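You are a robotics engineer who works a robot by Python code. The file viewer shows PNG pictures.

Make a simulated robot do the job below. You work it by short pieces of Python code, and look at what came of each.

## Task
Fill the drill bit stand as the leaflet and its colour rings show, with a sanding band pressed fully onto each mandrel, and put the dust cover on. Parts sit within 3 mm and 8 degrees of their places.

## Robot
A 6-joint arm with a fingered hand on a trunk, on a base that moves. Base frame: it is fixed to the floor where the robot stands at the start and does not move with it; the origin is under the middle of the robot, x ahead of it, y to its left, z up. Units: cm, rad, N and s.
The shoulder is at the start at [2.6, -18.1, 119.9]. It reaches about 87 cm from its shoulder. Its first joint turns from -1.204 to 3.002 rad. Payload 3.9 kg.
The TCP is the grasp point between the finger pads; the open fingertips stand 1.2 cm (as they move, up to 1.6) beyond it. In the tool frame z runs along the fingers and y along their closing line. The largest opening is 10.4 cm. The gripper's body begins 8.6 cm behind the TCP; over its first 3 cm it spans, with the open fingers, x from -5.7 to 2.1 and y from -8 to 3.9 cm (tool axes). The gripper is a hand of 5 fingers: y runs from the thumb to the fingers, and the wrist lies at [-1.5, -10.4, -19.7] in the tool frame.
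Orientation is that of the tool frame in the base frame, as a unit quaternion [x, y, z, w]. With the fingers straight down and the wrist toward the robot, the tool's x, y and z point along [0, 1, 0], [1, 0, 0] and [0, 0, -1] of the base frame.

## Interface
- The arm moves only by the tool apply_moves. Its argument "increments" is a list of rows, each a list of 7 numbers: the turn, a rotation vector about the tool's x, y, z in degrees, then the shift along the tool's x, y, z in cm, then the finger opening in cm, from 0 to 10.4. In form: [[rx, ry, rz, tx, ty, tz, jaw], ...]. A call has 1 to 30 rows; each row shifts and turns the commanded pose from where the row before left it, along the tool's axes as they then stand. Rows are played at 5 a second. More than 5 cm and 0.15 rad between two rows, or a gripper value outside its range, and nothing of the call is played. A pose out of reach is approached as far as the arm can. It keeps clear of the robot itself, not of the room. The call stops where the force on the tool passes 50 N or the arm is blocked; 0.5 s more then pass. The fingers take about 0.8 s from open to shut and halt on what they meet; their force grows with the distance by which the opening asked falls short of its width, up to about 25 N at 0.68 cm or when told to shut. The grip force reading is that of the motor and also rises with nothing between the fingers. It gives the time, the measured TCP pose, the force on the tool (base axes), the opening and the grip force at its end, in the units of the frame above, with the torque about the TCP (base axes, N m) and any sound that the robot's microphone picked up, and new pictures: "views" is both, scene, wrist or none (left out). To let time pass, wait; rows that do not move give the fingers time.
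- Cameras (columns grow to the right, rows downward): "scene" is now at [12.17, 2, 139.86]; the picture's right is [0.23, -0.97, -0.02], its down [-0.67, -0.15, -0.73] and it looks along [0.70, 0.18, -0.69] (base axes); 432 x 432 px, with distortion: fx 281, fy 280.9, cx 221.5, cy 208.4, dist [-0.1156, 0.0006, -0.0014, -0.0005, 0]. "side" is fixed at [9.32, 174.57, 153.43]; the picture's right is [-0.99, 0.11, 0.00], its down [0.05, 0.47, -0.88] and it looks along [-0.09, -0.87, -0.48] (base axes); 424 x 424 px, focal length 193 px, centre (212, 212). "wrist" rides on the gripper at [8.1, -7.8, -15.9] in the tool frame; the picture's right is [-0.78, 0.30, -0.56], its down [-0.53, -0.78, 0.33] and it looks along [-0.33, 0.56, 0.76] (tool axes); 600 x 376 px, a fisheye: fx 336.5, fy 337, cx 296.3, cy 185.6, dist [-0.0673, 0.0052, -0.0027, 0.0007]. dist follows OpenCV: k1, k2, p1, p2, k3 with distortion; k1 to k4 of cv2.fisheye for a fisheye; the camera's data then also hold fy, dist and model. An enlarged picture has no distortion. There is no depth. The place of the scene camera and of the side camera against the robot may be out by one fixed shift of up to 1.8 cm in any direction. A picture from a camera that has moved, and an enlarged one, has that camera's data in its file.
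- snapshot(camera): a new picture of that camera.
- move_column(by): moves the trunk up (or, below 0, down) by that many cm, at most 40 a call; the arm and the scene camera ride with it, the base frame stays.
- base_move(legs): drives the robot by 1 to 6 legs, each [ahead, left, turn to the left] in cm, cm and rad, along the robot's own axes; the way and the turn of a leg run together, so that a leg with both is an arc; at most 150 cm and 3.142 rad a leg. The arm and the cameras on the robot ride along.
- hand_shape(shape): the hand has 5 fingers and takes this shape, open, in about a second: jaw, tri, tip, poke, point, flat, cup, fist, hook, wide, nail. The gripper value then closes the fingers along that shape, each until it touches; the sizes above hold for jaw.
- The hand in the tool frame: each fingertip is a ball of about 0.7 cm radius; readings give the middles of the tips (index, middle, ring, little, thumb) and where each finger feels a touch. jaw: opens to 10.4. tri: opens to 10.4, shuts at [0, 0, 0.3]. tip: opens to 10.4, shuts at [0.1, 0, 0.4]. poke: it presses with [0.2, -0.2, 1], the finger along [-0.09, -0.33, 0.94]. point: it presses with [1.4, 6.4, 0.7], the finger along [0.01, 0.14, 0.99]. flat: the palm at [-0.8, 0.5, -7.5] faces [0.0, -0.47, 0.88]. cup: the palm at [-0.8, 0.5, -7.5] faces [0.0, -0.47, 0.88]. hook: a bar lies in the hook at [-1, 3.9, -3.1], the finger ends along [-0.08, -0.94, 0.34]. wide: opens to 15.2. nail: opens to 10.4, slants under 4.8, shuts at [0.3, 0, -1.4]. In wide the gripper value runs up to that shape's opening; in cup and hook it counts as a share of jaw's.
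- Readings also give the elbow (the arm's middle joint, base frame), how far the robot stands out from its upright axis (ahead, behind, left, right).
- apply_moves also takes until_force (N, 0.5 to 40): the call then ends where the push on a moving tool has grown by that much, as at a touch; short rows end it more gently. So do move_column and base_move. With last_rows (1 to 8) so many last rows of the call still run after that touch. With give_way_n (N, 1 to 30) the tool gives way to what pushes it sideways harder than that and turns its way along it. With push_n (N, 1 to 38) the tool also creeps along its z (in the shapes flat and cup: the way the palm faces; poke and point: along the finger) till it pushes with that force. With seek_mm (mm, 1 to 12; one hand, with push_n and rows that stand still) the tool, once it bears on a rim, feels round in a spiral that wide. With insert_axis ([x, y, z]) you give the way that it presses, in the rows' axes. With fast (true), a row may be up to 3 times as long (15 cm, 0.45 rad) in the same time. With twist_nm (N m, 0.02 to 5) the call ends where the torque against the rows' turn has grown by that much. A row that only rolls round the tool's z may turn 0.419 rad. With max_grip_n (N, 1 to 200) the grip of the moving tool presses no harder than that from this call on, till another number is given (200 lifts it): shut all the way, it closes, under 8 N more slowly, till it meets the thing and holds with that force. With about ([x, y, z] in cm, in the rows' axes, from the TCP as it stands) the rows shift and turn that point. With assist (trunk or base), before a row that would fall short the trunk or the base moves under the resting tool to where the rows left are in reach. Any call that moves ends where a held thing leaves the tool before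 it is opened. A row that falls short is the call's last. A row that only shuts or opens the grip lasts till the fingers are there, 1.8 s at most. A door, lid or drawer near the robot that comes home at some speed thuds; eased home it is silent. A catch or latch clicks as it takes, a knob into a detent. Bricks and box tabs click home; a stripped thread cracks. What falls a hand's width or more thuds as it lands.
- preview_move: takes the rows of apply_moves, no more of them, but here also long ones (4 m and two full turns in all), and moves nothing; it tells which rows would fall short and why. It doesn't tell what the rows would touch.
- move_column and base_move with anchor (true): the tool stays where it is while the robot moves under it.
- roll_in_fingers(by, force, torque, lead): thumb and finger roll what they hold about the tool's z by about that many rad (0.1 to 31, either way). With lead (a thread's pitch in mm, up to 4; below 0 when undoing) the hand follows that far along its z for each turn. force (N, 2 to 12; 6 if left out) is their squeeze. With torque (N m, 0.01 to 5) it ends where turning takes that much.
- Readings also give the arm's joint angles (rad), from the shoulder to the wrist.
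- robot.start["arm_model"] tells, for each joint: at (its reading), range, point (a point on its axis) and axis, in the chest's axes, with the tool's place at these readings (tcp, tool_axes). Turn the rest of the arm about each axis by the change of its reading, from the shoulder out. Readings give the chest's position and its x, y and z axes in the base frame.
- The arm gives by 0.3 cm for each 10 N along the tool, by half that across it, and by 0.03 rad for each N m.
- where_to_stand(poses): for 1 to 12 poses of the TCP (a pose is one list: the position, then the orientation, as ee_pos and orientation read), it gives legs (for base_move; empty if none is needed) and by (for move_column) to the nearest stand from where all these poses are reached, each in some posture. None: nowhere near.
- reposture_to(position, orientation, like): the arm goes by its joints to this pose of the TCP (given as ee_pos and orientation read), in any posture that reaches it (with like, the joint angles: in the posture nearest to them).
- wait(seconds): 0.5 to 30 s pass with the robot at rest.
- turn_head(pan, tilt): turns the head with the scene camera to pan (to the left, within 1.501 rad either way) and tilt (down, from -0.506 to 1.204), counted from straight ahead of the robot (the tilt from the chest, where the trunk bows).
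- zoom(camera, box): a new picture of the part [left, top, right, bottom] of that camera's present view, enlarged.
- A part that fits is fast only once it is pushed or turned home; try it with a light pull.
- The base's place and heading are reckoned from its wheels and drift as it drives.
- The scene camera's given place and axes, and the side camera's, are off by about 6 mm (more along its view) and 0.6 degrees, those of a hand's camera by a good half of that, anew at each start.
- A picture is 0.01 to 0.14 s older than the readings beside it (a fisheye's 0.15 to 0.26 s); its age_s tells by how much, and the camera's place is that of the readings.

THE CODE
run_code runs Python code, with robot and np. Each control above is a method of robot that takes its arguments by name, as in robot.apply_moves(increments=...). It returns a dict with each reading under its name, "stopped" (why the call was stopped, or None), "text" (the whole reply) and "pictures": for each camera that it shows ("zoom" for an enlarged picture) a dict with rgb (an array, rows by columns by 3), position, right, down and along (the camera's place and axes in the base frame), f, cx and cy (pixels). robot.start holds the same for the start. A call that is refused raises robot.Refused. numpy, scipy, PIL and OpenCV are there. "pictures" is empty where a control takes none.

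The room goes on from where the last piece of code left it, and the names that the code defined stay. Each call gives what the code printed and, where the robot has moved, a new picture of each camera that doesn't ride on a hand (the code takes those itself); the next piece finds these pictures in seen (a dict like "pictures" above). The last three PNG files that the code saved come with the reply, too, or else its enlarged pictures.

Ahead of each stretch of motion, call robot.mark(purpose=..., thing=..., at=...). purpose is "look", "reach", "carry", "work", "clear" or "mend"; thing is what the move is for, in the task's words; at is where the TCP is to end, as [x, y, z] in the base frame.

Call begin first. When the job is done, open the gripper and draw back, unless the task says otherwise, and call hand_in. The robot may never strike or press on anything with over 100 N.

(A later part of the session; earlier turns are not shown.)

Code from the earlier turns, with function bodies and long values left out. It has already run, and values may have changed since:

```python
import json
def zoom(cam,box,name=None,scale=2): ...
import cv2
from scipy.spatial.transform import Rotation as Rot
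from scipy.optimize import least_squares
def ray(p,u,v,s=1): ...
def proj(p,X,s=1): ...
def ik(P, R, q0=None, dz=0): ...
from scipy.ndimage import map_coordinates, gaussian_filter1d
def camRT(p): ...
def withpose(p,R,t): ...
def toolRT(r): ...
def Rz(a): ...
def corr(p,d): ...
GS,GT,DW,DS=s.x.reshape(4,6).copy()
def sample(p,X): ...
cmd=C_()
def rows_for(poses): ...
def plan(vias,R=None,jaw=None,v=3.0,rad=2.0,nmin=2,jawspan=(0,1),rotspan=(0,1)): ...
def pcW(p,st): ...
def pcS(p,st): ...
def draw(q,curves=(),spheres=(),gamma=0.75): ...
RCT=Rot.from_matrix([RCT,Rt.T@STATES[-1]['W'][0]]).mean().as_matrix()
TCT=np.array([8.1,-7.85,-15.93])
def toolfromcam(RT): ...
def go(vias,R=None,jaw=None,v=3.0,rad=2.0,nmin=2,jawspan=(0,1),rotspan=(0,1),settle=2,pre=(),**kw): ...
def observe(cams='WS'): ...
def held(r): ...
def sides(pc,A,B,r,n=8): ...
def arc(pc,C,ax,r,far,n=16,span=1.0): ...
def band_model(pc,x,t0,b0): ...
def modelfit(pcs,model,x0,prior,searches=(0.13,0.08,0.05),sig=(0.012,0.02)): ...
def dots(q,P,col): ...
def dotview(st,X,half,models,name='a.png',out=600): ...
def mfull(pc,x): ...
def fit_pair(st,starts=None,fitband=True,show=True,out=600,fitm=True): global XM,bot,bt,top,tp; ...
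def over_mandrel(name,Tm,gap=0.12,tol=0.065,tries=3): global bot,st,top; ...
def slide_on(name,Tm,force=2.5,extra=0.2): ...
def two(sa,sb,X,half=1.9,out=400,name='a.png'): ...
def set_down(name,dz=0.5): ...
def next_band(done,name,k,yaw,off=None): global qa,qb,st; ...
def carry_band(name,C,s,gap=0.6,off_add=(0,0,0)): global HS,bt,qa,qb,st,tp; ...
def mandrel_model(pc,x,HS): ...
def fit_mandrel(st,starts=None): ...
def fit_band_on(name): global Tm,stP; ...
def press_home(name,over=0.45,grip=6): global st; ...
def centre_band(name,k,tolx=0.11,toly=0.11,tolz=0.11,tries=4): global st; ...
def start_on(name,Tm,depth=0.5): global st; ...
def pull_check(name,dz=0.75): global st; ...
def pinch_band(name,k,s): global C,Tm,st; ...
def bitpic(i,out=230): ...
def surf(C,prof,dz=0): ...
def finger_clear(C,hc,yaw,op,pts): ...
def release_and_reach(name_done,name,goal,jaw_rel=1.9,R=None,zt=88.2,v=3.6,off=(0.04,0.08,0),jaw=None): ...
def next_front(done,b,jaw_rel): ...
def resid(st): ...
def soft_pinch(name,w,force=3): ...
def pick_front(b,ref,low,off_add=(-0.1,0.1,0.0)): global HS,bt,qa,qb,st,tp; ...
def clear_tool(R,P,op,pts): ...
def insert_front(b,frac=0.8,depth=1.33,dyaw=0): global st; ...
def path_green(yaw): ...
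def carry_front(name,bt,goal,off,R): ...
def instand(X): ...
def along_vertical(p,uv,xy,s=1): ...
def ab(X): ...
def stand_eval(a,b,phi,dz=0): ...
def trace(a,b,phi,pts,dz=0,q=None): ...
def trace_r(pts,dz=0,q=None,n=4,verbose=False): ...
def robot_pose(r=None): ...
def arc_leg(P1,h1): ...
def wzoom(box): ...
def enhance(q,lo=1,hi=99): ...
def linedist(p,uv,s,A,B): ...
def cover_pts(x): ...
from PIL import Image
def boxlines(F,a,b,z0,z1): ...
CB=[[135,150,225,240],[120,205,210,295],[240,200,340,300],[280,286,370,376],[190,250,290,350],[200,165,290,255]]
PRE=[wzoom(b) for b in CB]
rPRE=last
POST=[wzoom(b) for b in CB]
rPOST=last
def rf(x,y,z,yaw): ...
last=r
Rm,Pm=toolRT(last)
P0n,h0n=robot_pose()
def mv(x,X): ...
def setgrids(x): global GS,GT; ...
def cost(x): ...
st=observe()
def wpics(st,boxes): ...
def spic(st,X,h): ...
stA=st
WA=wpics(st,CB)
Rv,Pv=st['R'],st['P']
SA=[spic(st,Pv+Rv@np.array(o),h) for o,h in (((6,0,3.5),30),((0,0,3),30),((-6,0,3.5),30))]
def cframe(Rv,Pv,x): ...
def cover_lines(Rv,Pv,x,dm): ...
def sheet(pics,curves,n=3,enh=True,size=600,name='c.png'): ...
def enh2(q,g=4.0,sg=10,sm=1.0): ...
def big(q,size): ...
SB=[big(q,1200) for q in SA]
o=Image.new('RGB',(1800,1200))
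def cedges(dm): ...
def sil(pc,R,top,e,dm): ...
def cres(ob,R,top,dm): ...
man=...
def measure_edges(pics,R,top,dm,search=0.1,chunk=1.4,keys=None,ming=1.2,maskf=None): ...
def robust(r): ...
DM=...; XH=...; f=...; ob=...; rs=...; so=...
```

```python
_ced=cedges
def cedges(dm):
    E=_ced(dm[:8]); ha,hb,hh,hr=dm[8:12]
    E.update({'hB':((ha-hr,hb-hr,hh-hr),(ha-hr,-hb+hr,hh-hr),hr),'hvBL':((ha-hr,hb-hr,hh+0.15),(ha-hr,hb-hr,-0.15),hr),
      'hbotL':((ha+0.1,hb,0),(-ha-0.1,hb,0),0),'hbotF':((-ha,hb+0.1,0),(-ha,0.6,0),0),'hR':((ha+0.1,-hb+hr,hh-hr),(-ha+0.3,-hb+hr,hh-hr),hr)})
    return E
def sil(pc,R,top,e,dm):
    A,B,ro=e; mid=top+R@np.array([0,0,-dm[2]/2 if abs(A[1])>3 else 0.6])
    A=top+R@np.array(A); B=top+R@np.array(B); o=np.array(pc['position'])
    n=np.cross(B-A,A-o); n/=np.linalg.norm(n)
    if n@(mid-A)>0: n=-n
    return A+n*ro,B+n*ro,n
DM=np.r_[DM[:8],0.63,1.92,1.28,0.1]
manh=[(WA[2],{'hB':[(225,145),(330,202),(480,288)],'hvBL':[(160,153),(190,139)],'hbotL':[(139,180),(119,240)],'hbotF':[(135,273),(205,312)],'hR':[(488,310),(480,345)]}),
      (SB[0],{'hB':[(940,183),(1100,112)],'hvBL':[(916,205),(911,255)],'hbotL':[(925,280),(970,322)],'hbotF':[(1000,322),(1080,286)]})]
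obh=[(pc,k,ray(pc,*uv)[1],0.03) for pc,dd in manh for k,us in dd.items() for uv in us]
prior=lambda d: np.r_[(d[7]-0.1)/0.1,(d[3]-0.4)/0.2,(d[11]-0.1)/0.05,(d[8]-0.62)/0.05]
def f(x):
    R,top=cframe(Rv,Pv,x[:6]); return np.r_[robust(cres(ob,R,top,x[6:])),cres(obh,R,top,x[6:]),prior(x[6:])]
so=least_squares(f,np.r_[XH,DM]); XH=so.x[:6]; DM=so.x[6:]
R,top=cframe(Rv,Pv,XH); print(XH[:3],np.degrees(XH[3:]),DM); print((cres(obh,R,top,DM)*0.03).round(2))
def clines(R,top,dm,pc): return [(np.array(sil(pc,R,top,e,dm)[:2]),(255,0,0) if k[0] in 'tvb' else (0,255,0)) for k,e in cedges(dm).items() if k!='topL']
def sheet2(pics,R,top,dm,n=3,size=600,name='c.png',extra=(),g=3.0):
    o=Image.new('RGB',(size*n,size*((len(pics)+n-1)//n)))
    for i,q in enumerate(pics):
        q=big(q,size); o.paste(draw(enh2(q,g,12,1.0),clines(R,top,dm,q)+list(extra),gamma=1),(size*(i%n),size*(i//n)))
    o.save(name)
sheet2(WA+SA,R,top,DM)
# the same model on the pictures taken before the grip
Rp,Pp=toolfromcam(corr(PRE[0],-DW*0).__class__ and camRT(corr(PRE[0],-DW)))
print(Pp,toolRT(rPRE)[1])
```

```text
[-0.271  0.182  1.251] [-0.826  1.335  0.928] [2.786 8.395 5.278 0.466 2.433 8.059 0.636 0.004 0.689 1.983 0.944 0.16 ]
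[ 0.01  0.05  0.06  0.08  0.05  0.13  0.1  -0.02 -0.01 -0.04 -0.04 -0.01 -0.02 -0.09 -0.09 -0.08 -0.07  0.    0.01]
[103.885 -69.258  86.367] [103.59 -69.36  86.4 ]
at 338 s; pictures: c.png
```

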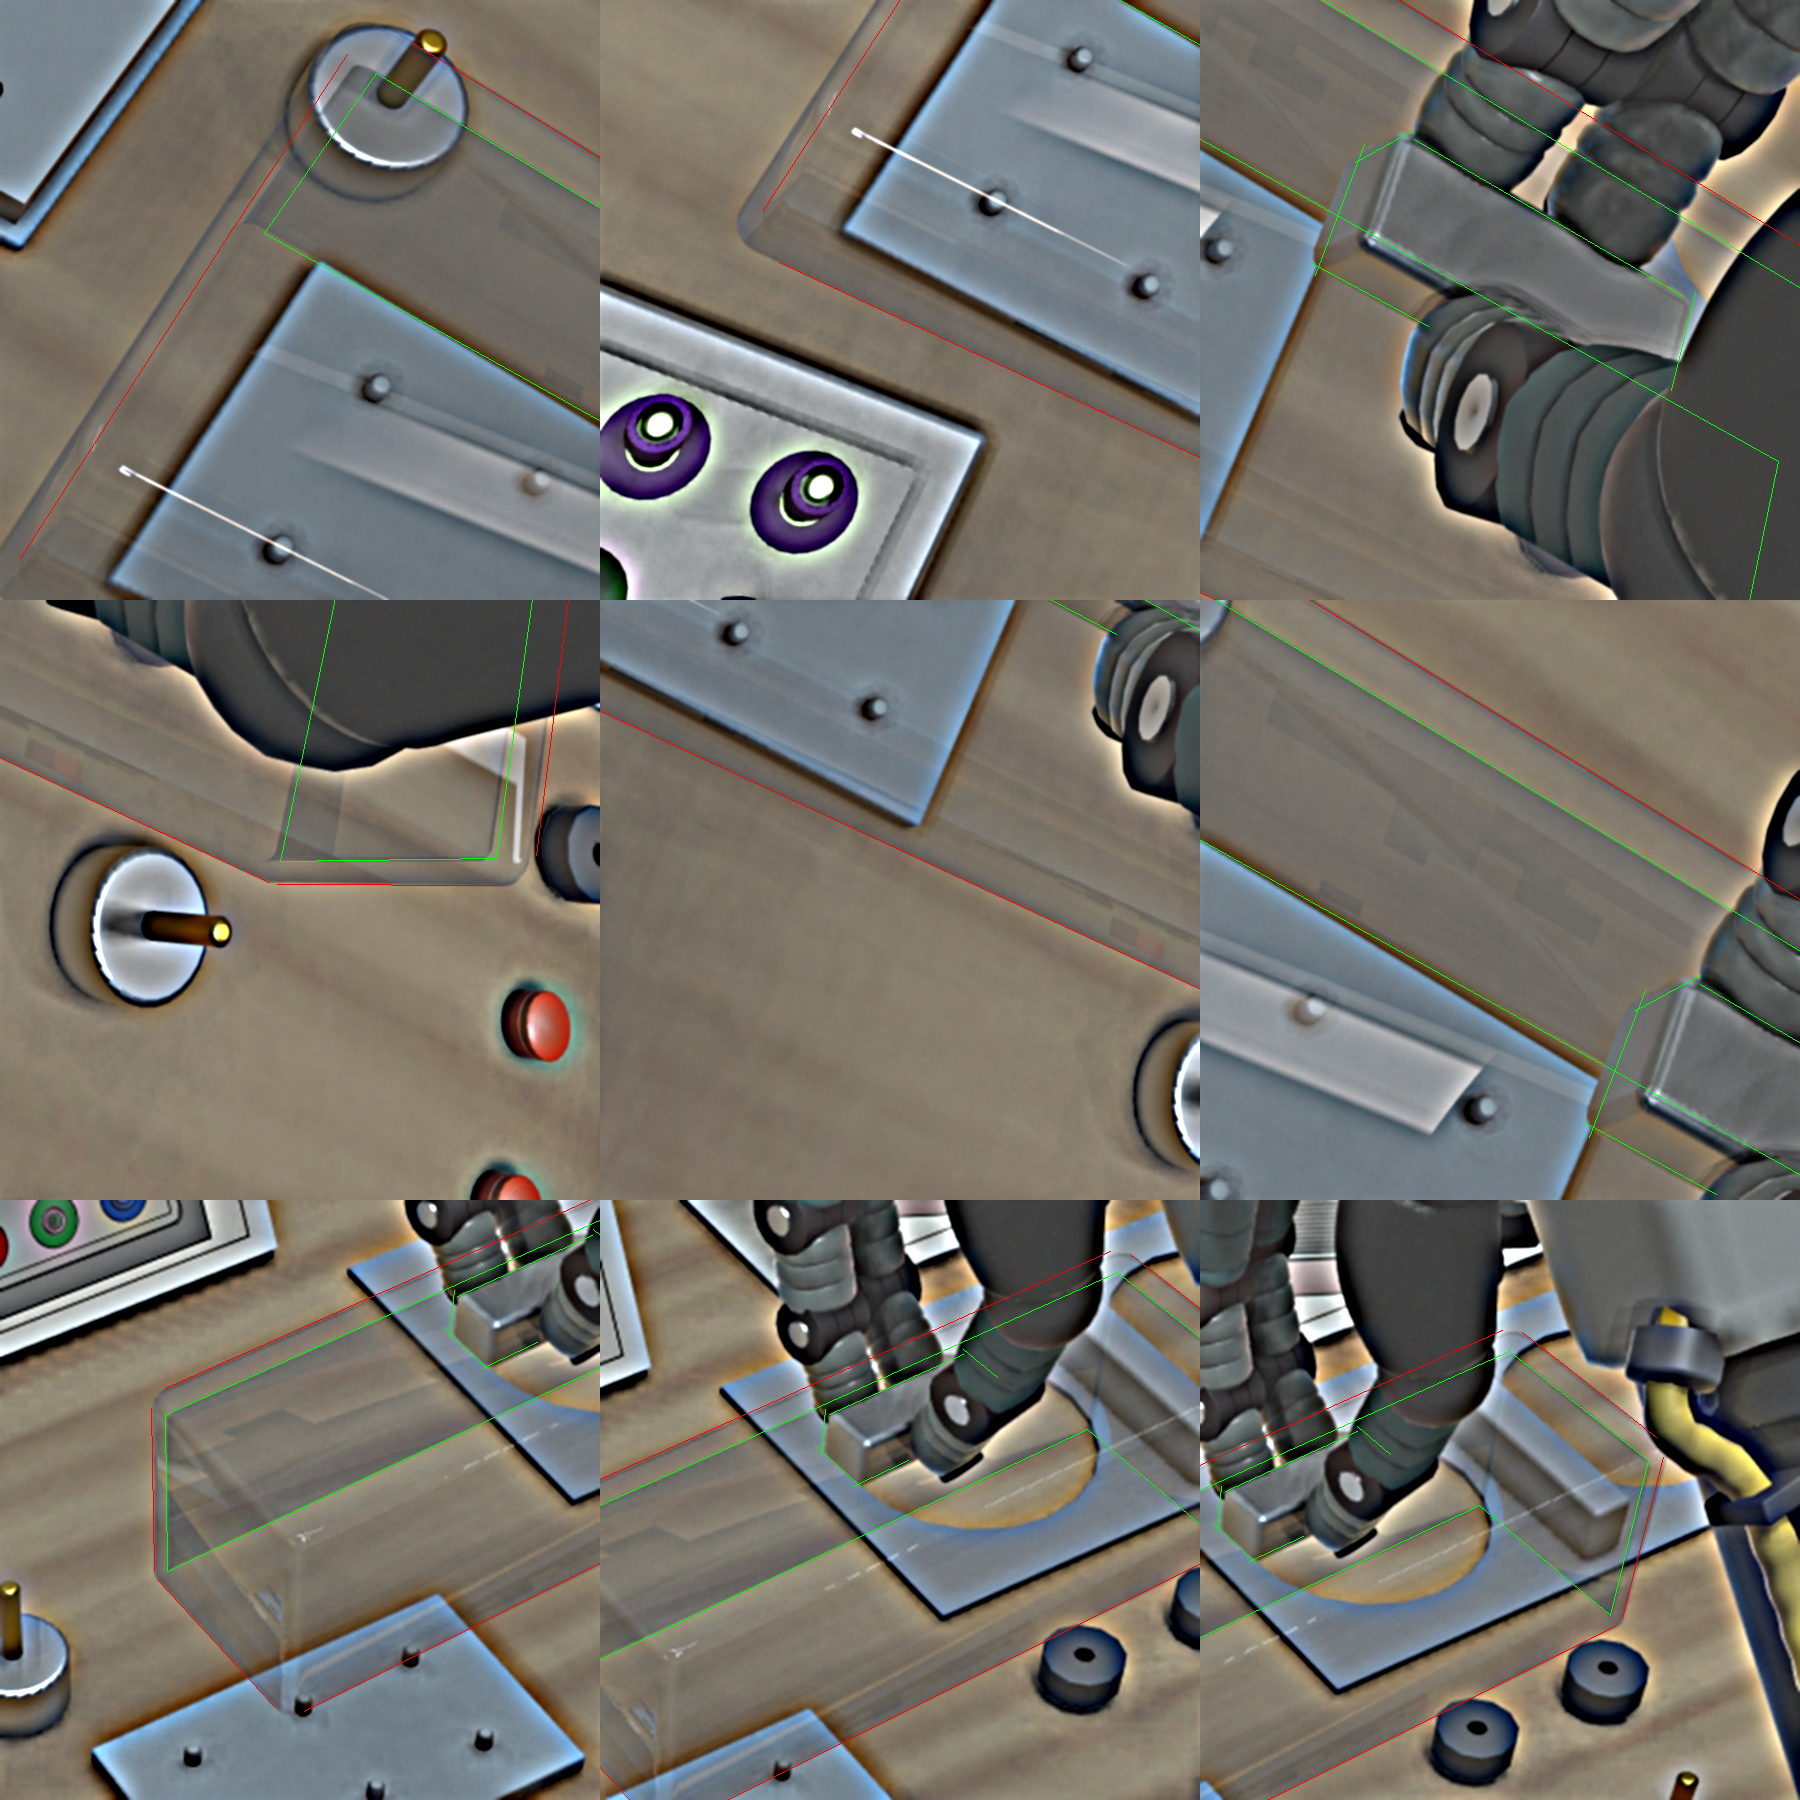

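```python
obm=[(pc,k,ray(pc,*uv)[1],0.03) for pc,dd in man for k,us in dd.items() for uv in us if not (pc is WA[0] and k=='botL')]+obh
obm+=[(WA[0],'topL',ray(WA[0],*uv)[1],0.03) for uv in [(150,317),(50,478)]]
isW=lambda o: o[0]['rgb'].shape[0]==600
def res2(ob,x):
    R,top=cframe(Rv,Pv,x[:6]); dm=x[9:]
    return np.r_[cres([o for o in ob if isW(o)],R,top,dm),cres([o for o in ob if not isW(o)],R,top+x[6:9],dm)]
so=least_squares(lambda x:np.r_[res2(obm,x),prior(x[9:]),x[6:9]/0.15],np.r_[XH,0,0,0,DM],loss='soft_l1'); x=so.x
print(x[:3],np.degrees(x[3:6]),x[6:9],x[9:],np.sqrt(np.mean(so.fun**2))*0.03)
for se in (0.06,0.04):
    R,top=cframe(Rv,Pv,x[:6])
    ob=measure_edges([(q,0.012) for q in WA],R,top,x[9:],se)+measure_edges([(q,0.02) for q in SA],R,top+x[6:9],x[9:],se)
    ob+=[o for o in obm if o[1] in ('topL',)]+obh
    so=least_squares(lambda x:np.r_[robust(res2(ob,x)),prior(x[9:]),x[6:9]/0.15],x); x=so.x
    rs=res2(ob,x); print(len(ob),(abs(rs)<1.5).sum(),x[:3],np.degrees(x[3:6]),x[6:9],x[9:])
    J=so.jac; sd=np.sqrt(np.diag(np.linalg.inv(J.T@J))); print('sd',sd[:3],np.degrees(sd[3:6]),sd[6:])
XH=x[:6].copy(); DM=x[9:].copy(); offS=x[6:9].copy()
R,top=cframe(Rv,Pv,XH); sheet2(WA,R,top,DM)
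def wpose(q,r):
    Rt,Pt=toolRT(r); return corr(withpose(q,Rt@RCT,Pt+Rt@TCT),DW)
for nm,PP,rr_ in (('pre',PRE,rPRE),('post',POST,rPOST)):
    pcs=[wpose(q,rr_) for q in PP]; Rt,Pt=toolRT(rr_); y=XH.copy()
    if nm=='pre': y=np.array([XH[0],XH[1]-0.15,XH[2],0,0,0])
    for se in (0.16,0.1,0.06,0.04):
        R,top=cframe(Rt,Pt,y); o2=measure_edges([(q,0.012) for q in pcs],R,top,DM,se)
        y=least_squares(lambda y:robust(cres(o2,*cframe(Rt,Pt,y),DM)),y).x
    R,top=cframe(Rt,Pt,y); rs=cres(o2,R,top,DM)
    print(nm,len(o2),(abs(rs)<1.5).sum(),y[:3],np.degrees(y[3:]),'world tilt',np.degrees(R[:2,2]),'bottom',top-R[:,2]*DM[2])
    sheet2(pcs,R,top,DM,name=nm+'.png')
```

```text
[-0.041  0.062  1.064] [-0.342  0.975  1.146] [-0.131 -0.063  0.025] [2.757 8.374 5.226 0.491 2.422 8.067 0.634 0.08  0.635 1.942 1.049 0.098] 0.031308785004460514
168 154 [-0.05   0.043  1.07 ] [-0.314  0.833  1.099] [-0.117 -0.072  0.01 ] [2.745 8.375 5.23  0.392 2.431 8.075 0.601 0.043 0.65  1.976 1.041 0.141]
sd [0.034 0.031 0.066] [0.073 0.116 0.045] [0.081 0.098 0.08  0.012 0.033 0.024 0.028 0.014 0.032 0.024 0.044 0.012 0.015 0.025 0.036]
165 153 [-0.057  0.047  1.08 ] [-0.302  0.856  1.11 ] [-0.113 -0.072  0.014] [2.743 8.38  5.233 0.391 2.433 8.079 0.599 0.049 0.654 1.982 1.025 0.132]
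sd [0.034 0.031 0.067] [0.073 0.117 0.046] [0.081 0.098 0.08  0.012 0.032 0.025 0.027 0.014 0.032 0.023 0.042 0.012 0.015 0.024 0.036]
pre 52 46 [-0.001 -0.212  1.004] [-0.062 -0.218 -0.358] world tilt [-0.218 -0.061] bottom [103.401 -69.315  80.164]
post 51 43 [-0.028  0.076  1.073] [-0.116  0.052  0.536] world tilt [ 0.057 -0.056] bottom [103.664 -69.403  80.104]
at 338 s; pictures: c.png, pre.png, post.png
```

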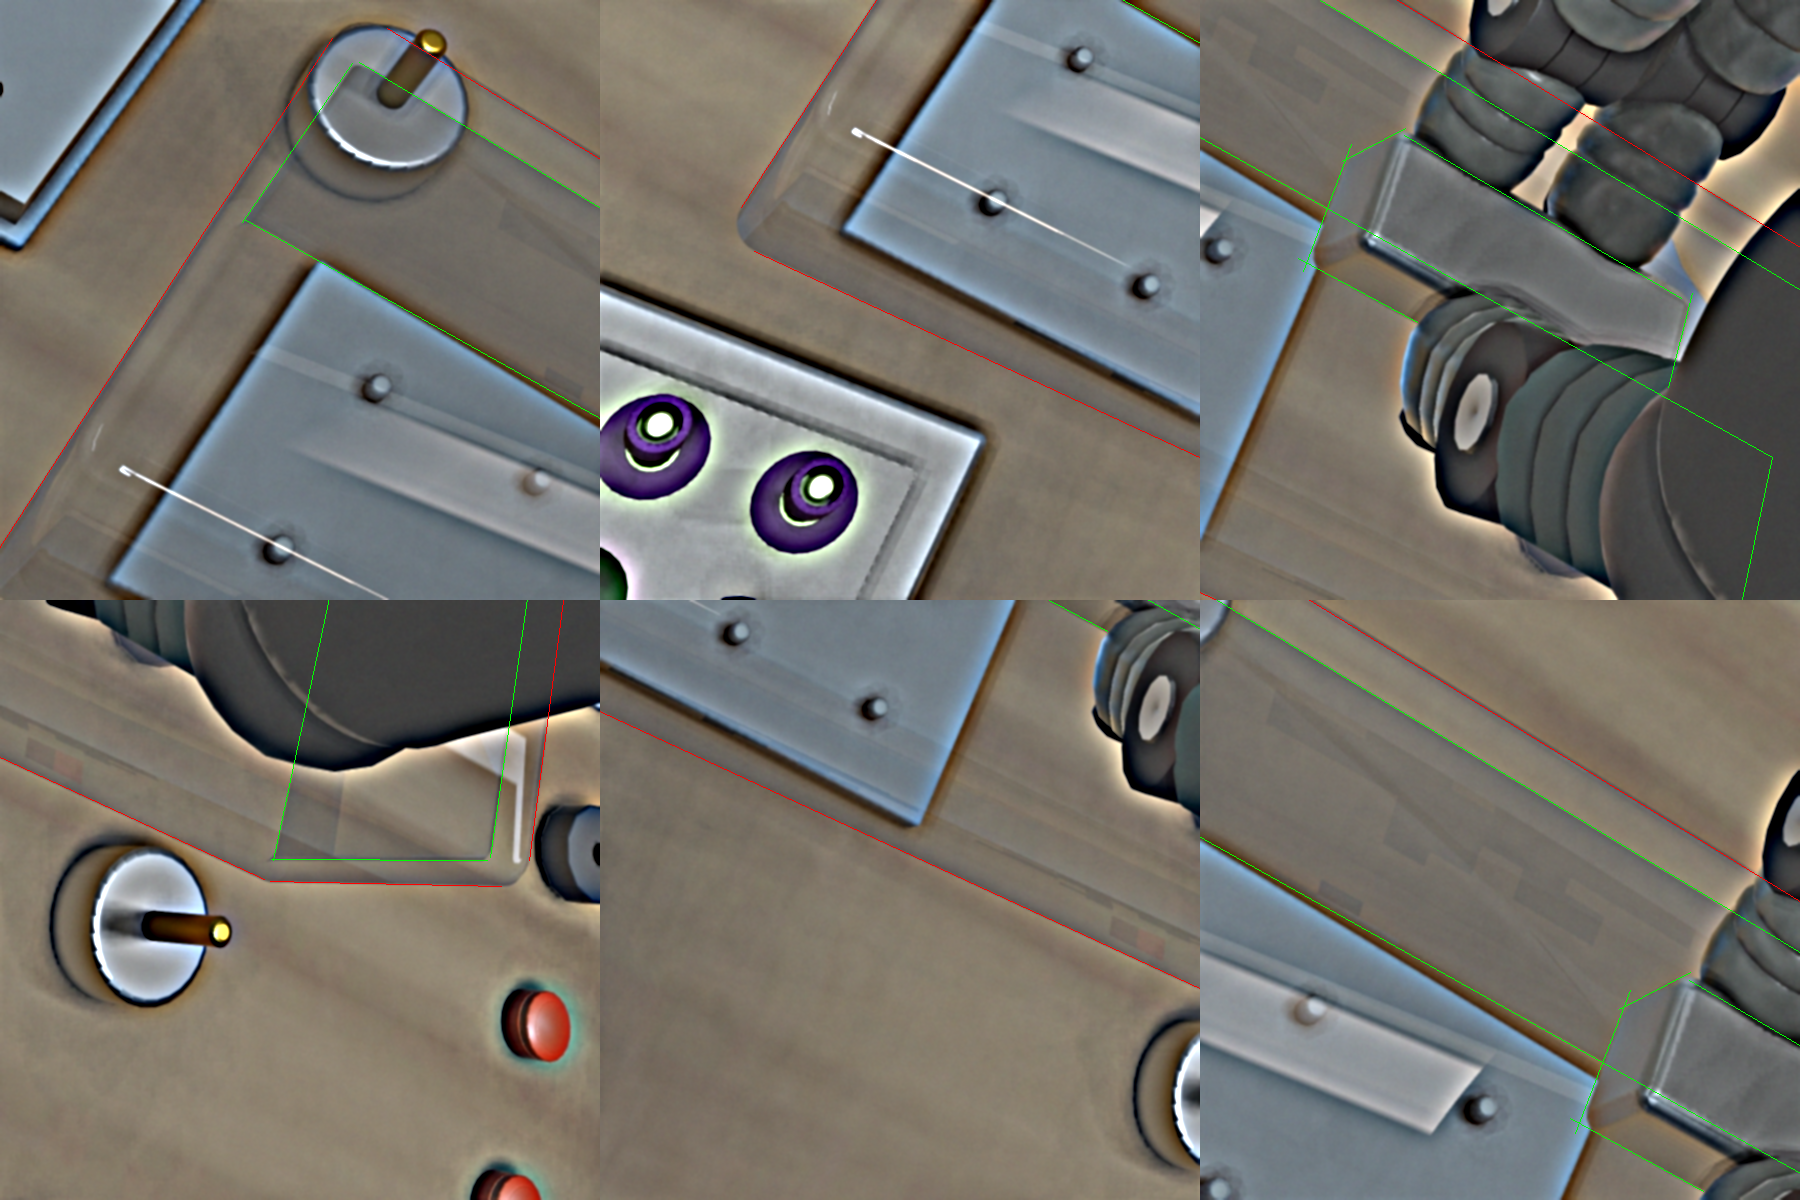

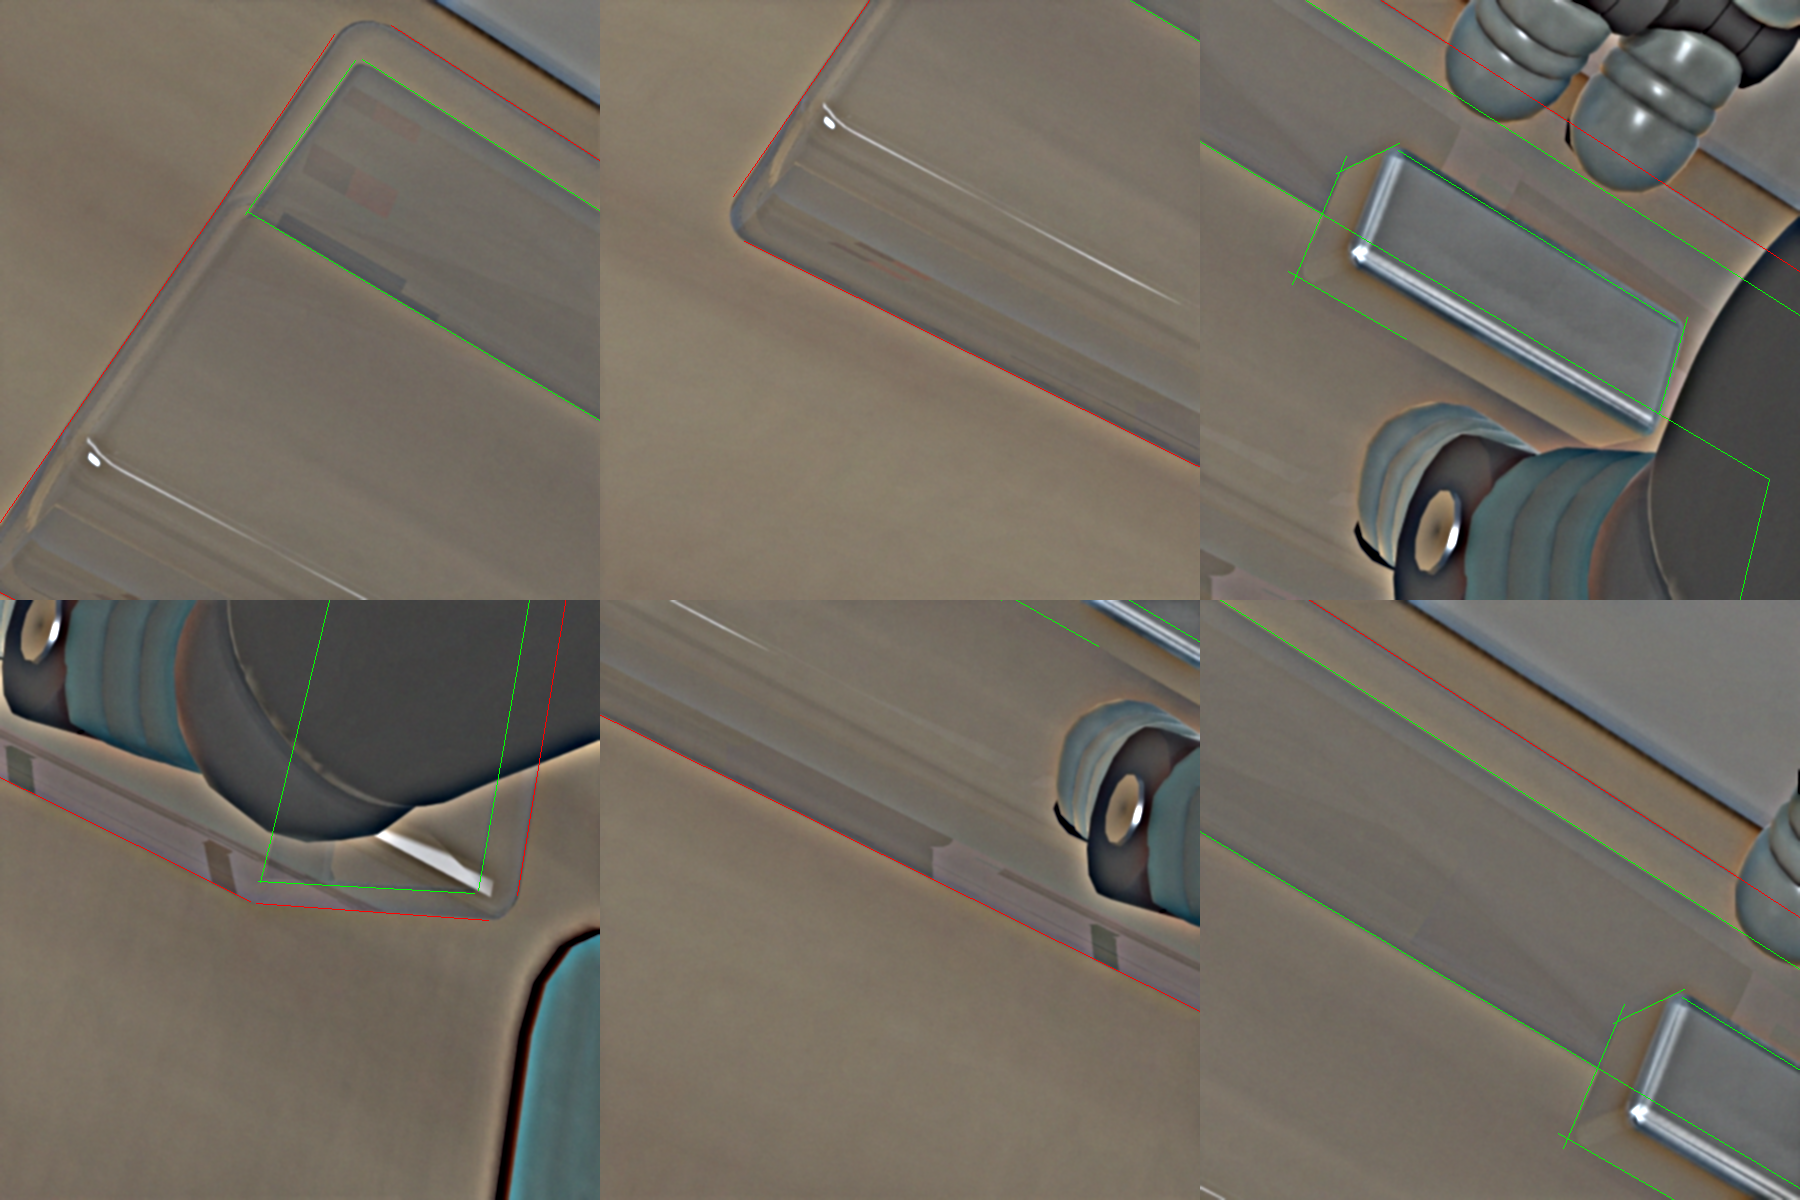

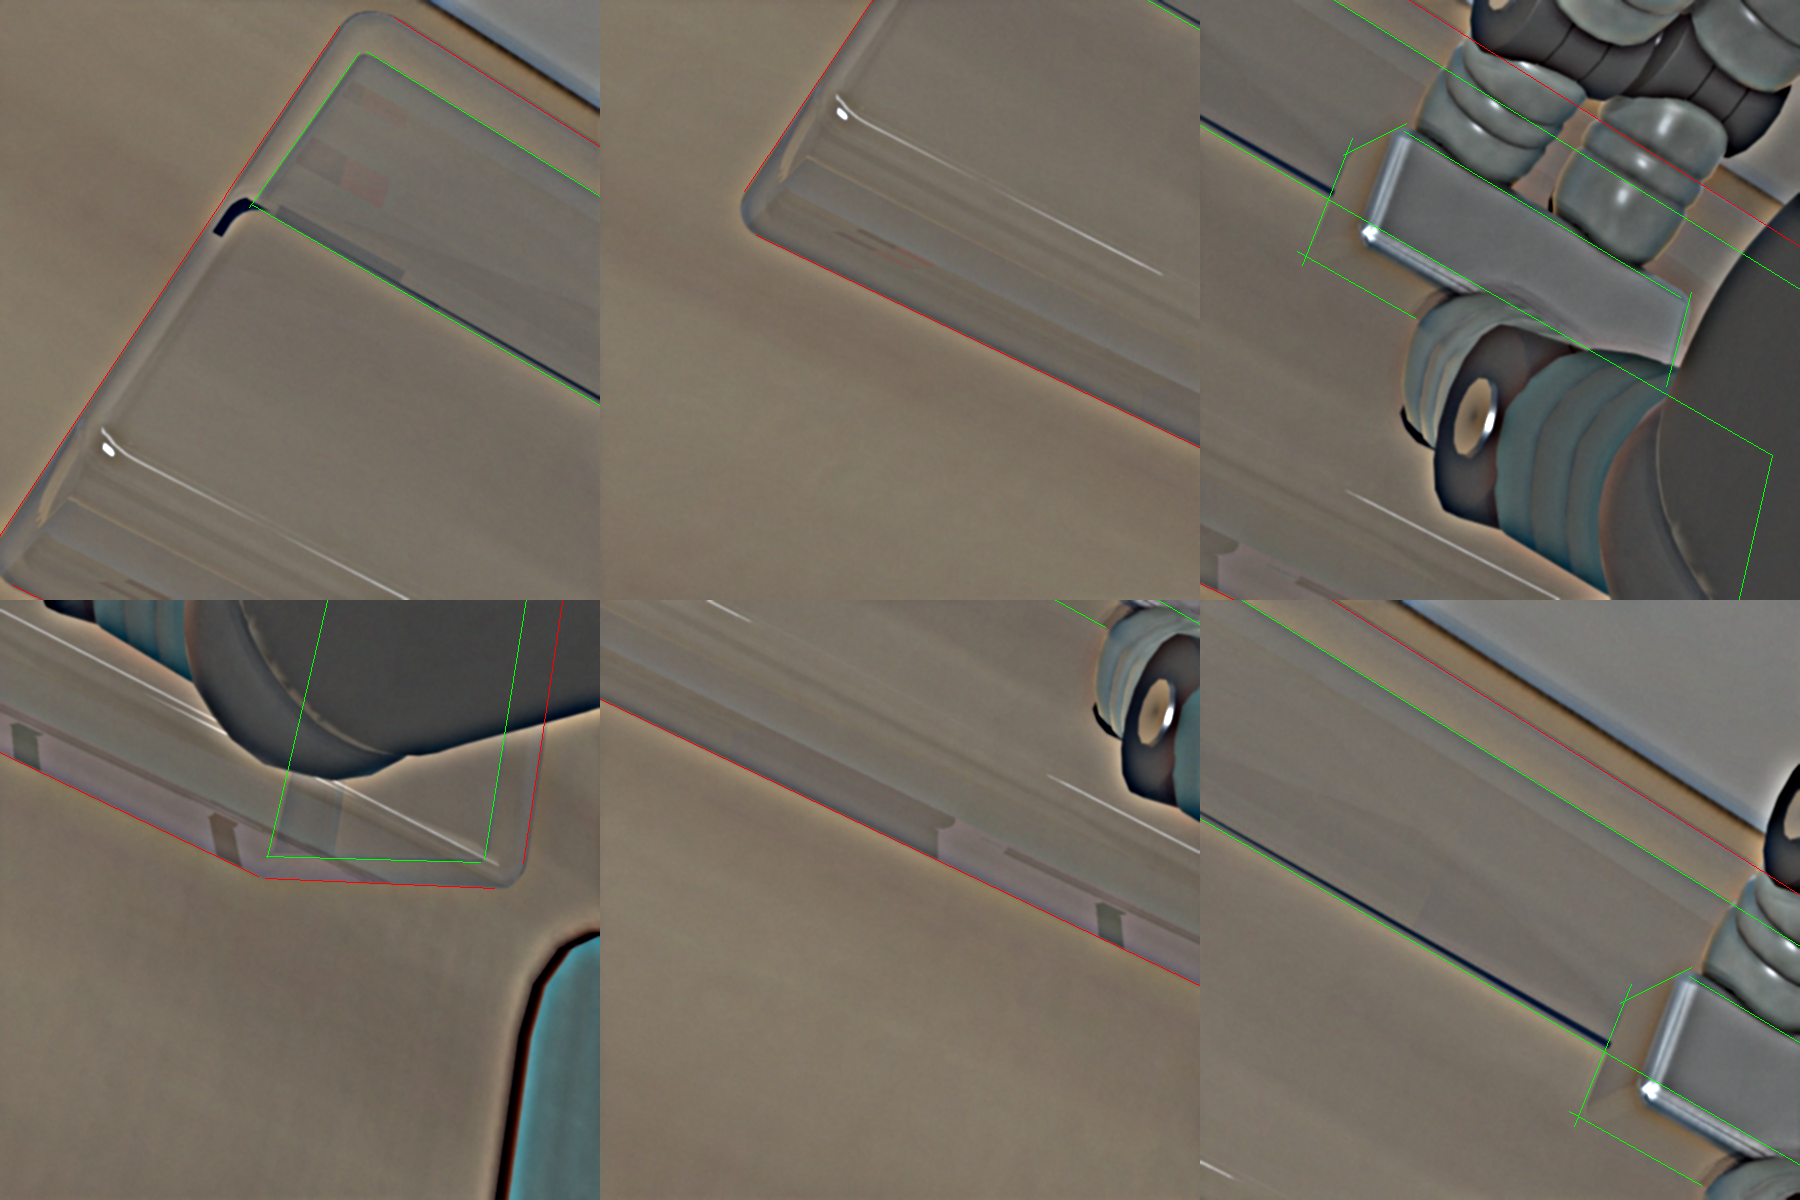

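```python
Ss=spic(stA,GS[:3],38); Ws=wpics(stA,[[0,180,110,290],[90,236,200,346]])
def blines(x):
    c=GS[:3]+Rz(GS[3])@np.array([x[0],x[1],0]); Rb_=Rz(GS[3]+x[2]); a,b=x[3],x[4]
    F=lambda u,v,w=0: c+Rb_@np.array([u,v,w])
    return {'F':(F(-a,b),F(-a,-b),-Rb_[:,0]),'B':(F(a,b),F(a,-b),Rb_[:,0]),'L':(F(a,b),F(-a,b),Rb_[:,1]),'R':(F(a,-b),F(-a,-b),-Rb_[:,1])}
for nm,pc in (('S',Ss),('W0',Ws[0]),('W1',Ws[1])):
    for k,(A,B,n) in blines([0,0,0,2.3,8.0]).items():
        out=[]
        L=np.linalg.norm(B-A); m=max(1,int(round(L/4)))
        for c in range(m):
            s_=(0.2+(L-0.4)*(c+np.linspace(0.02,0.98,80))/m)/L; P=A+(B-A)*s_[:,None]; rr=np.arange(-0.25,0.2501,0.005)
            v,ok=sample(pc,(P[:,None,:]+n*rr[None,:,None]).reshape(-1,3))
            if not ok.all(): continue
            g=np.median(gaussian_filter1d(v.reshape(len(P),len(rr),3),3,axis=1,order=1,mode='nearest')*9,0).mean(1); j=abs(g).argmax(); out.append((round(float(rr[j]),3),round(float(g[j]),1)))
        print(nm,k,out)
sheet([Ss]+Ws,[(np.array(v[:2]),(255,0,0)) for v in blines([0,0,0,2.3,8.0]).values()],enh=False)
def cover_goal(x,zb,dxy=(0,0),dyaw=0):
    # tool pose that holds the cover level, its open bottom at height zb over the block's middle
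    Rcv=Rz(GS[3]+dyaw); Rg=Rcv@(np.array([[0,1,0],[1,0,0],[0,0,-1.]])@Rot.from_rotvec(x[3:6]).as_matrix()).T
    top=np.r_[GS[:2]+np.array(dxy),zb+DM[2]]
    return Rg,top-Rg@x[:3]
Rg,Pg=cover_goal(XH,86.6); print(Pg)
for u in np.linspace(0,1,6):
    Pq=cmd.P+(Pg-cmd.P)*u; Rq=cmd.R@Rot.from_rotvec(u*Rot.from_matrix(cmd.R.T@Rg).as_rotvec()).as_matrix()
    q,er,el=ik(Rz(-h0n)@(Pq-P0n),Rz(-h0n)@Rq,q0=np.array(last['joint angles'])); print(q.round(2),round(er,2),el.round(0),ab(P0n+Rz(h0n)@el))
q,er,el=ik(Rz(-h0n)@(Pg-[0,0,5.3]-P0n),Rz(-h0n)@Rg,q0=q); print(q.round(2),round(er,2),el.round(0),ab(P0n+Rz(h0n)@el))
print(robot.preview_move(increments=rows_for(plan([Pg],R=Rg,v=3)))['text'])
```

```text
S F [(0.045, -53.2), (0.045, -49.4), (0.045, -46.5), (0.045, -46.5)]
S B [(0.23, 1.7), (0.08, -1.6), (0.06, -2.2), (0.17, 1.0)]
S L [(0.0, -59.7)]
S R [(0.235, -4.6)]
W0 F [(0.04, -25.7), (0.04, -25.1), (0.045, -27.1)]
W0 B [(0.055, -29.4), (0.05, -39.3)]
W0 L [(-0.005, -11.6)]
W0 R []
W1 F [(0.045, -52.1)]
W1 B [(0.05, -45.1), (0.045, -26.9)]
W1 L []
W1 R [(-0.015, -15.3)]
[78.004 37.481 92.913]
[ 0.6   0.47  0.    2.05  0.58 -1.87  0.14] 0.0 [ 20. -33.  96.] [43.2 43.4]
[ 0.54  0.41  0.    2.12  0.52 -1.89  0.14] 0.0 [ 19. -31.  94.] [42.2 45.1]
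[ 0.48  0.34  0.    2.18  0.45 -1.9   0.12] 0.0 [ 18. -29.  93.] [41.3 47.4]
[ 0.43  0.25  0.    2.23  0.36 -1.92  0.07] 0.0 [ 17. -26.  91.] [40.4 50.4]
[ 0.38  0.14  0.    2.27  0.25 -1.92  0.  ] 0.0 [ 16. -23.  90.] [39.4 54. ]
[ 0.33  0.02  0.    2.3   0.14 -1.92 -0.09] 0.0 [ 14. -19.  89.] [38.3 58.1]
[ 0.2   0.01  0.    2.24  0.13 -1.73 -0.11] 0.0 [ 10. -19.  88.] [34.2 58.4]
every row is in reach
fingertips at the last pose, as now bent (base frame): [[79.3, 37.9, 92.6], [79.2, 36.1, 92.7], [77.2, 34.7, 99.4], [77.0, 33.5, 99.9], [76.8, 37.3, 92.7]]
at 338 s; pictures: scene, side, c.png
```

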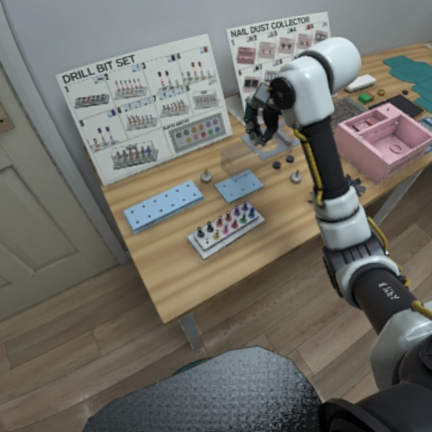

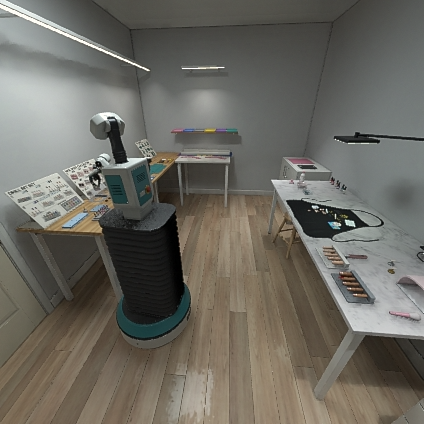

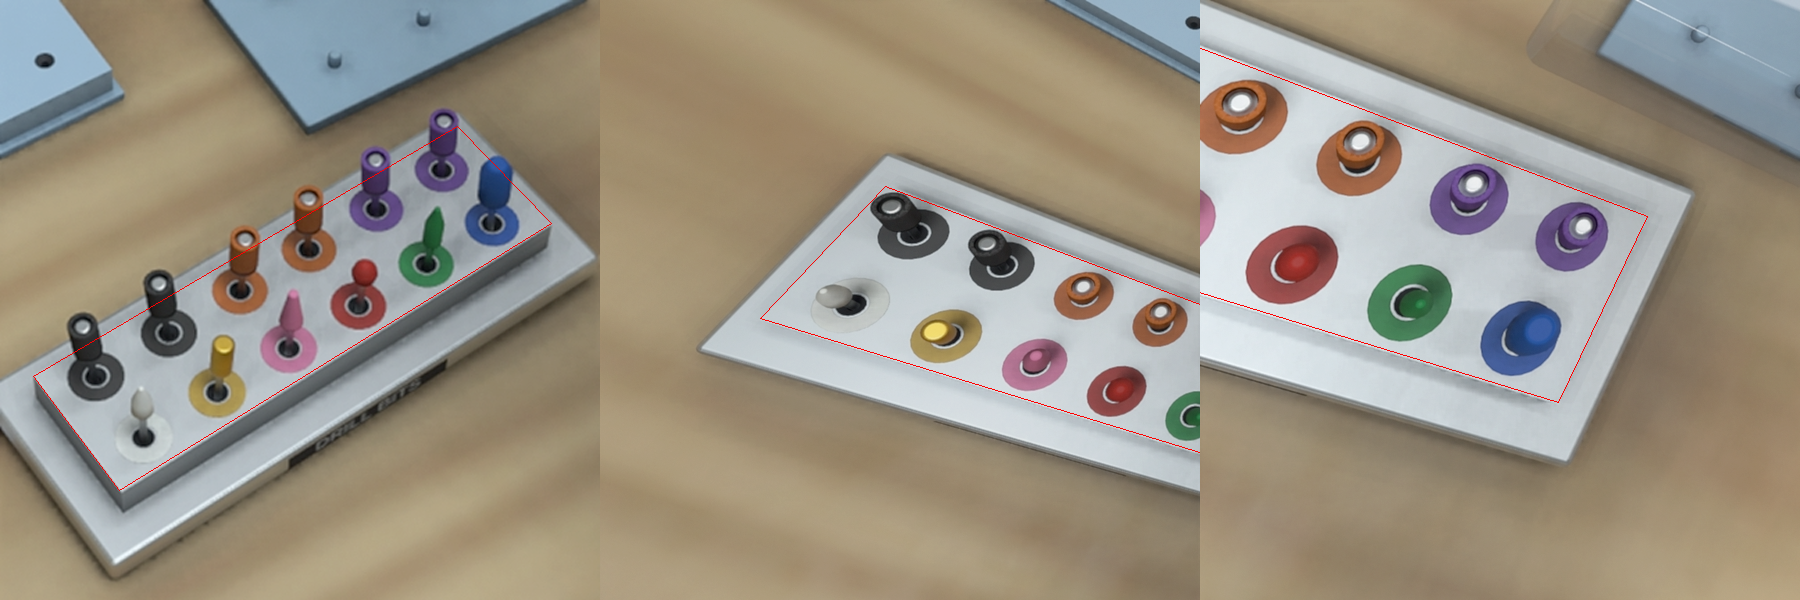

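```python
pv=robot.preview_move(increments=[[0,0,0,0,0,0,0]]); 
tipsW=np.array(json.loads(pv['text'].split('(base frame): ')[1].split('\n')[0])); tl=np.array(last['fingertips'])
est=(tipsW-tl@cmd.R.T).mean(0); print('commanded about',est,cmd.P,Pm)
cmd.P=est if np.linalg.norm(est-cmd.P)>0.15 else cmd.P
cmd.jaw=0.0
robot.mark(purpose="carry",thing="dust cover",at=[float(v) for v in Pg-[0,0,5.2]])
r=go([Pg+[0.3,-1.0,1.2],Pg],R=Rg,v=2.6,rad=3.0)
def cover_state(verbose=True,search=(0.1,0.06,0.04)):
    global XH
    st=observe(); W=wpics(st,CB); Rv,Pv=st['R'],st['P']
    S=[spic(st,Pv+Rv@np.array(o),h) for o,h in (((5.5,0,4),28),((0,0,4),28),((-5.5,0,4),28))]
    x=np.r_[XH,0,0,0]; x0=XH.copy()
    isW=lambda o: o[0]['rgb'].shape[0]==600
    for se in search:
        R,top=cframe(Rv,Pv,x[:6])
        oW=measure_edges([(q,0.012) for q in W],R,top,DM,se); oS=measure_edges([(q,0.02) for q in S],R,top+x[6:],DM,se)
        def rs(x):
            R,top=cframe(Rv,Pv,x[:6]); return np.r_[cres(oW,R,top,DM),cres(oS,R,top+x[6:],DM)]
        x=least_squares(lambda x:np.r_[robust(rs(x)),x[6:]/0.05,(x[:3]-x0[:3])/0.1,(x[3:6]-x0[3:])/0.02],x).x
    XH=x[:6].copy(); R,top=cframe(Rv,Pv,XH); bot=top-R[:,2]*DM[2]; Rs=Rz(GS[3])
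    st.update(Wp=W,Sp=S,cR=R,ctop=top,XH=XH.copy(),offS=x[6:],err=Rs.T@(bot-GS[:3]),rot=np.degrees(Rot.from_matrix(Rs.T@R).as_rotvec()))
    if verbose:
        print('marks',len(st['oW']),len(st['oS']),'rms',round(st['rms'],2),'edges',len(oW),len(oS),(abs(rs(x))<1.5).sum())
        print('in hand',XH[:3],np.degrees(XH[3:]),'scene shift',Rs.T@x[6:])
        print('cover bottom against block top',st['err'],'turn',st['rot'],'tool-cmd',Pv-cmd.P)
    return st
stB=cover_state()
bl=[(np.array(v[:2]),(0,0,255)) for v in blines([0,0,0,2.345,8.0]).values()]
sheet2(stB['Wp']+stB['Sp'],stB['cR'],stB['ctop'],DM,extra=bl,g=2.0)
```

```text
commanded about [ 81.736  25.721 100.022] [ 81.776  26.031 100.   ] [81.72 25.65 99.91]
t 340.5 P [78.05 37.37 92.99] d [ 0.05 -0.11  0.08] F [-0.3, 0.4, -0.4] open 1.25 grip 12.3 ['mean force: [-0.1, 0.03, -1.28]', 'touch: [[0.9, 0.66, 0.39], [-0.89, 0.85, 0.31], -, -, [-0.02, -0.67, 0.2]]'] [] 
marks 22 20 rms 0.65 edges 51 45 85
in hand [-0.066  0.037  1.08 ] [-0.198  0.776  1.2  ] scene shift [ 0.011 -0.008 -0.025]
cover bottom against block top [ 0.098 -0.111  4.128] turn [ 0.171  0.183 -0.256] tool-cmd [ 0.118 -0.13   0.115]
at 341 s; pictures: scene, side, c.png
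```

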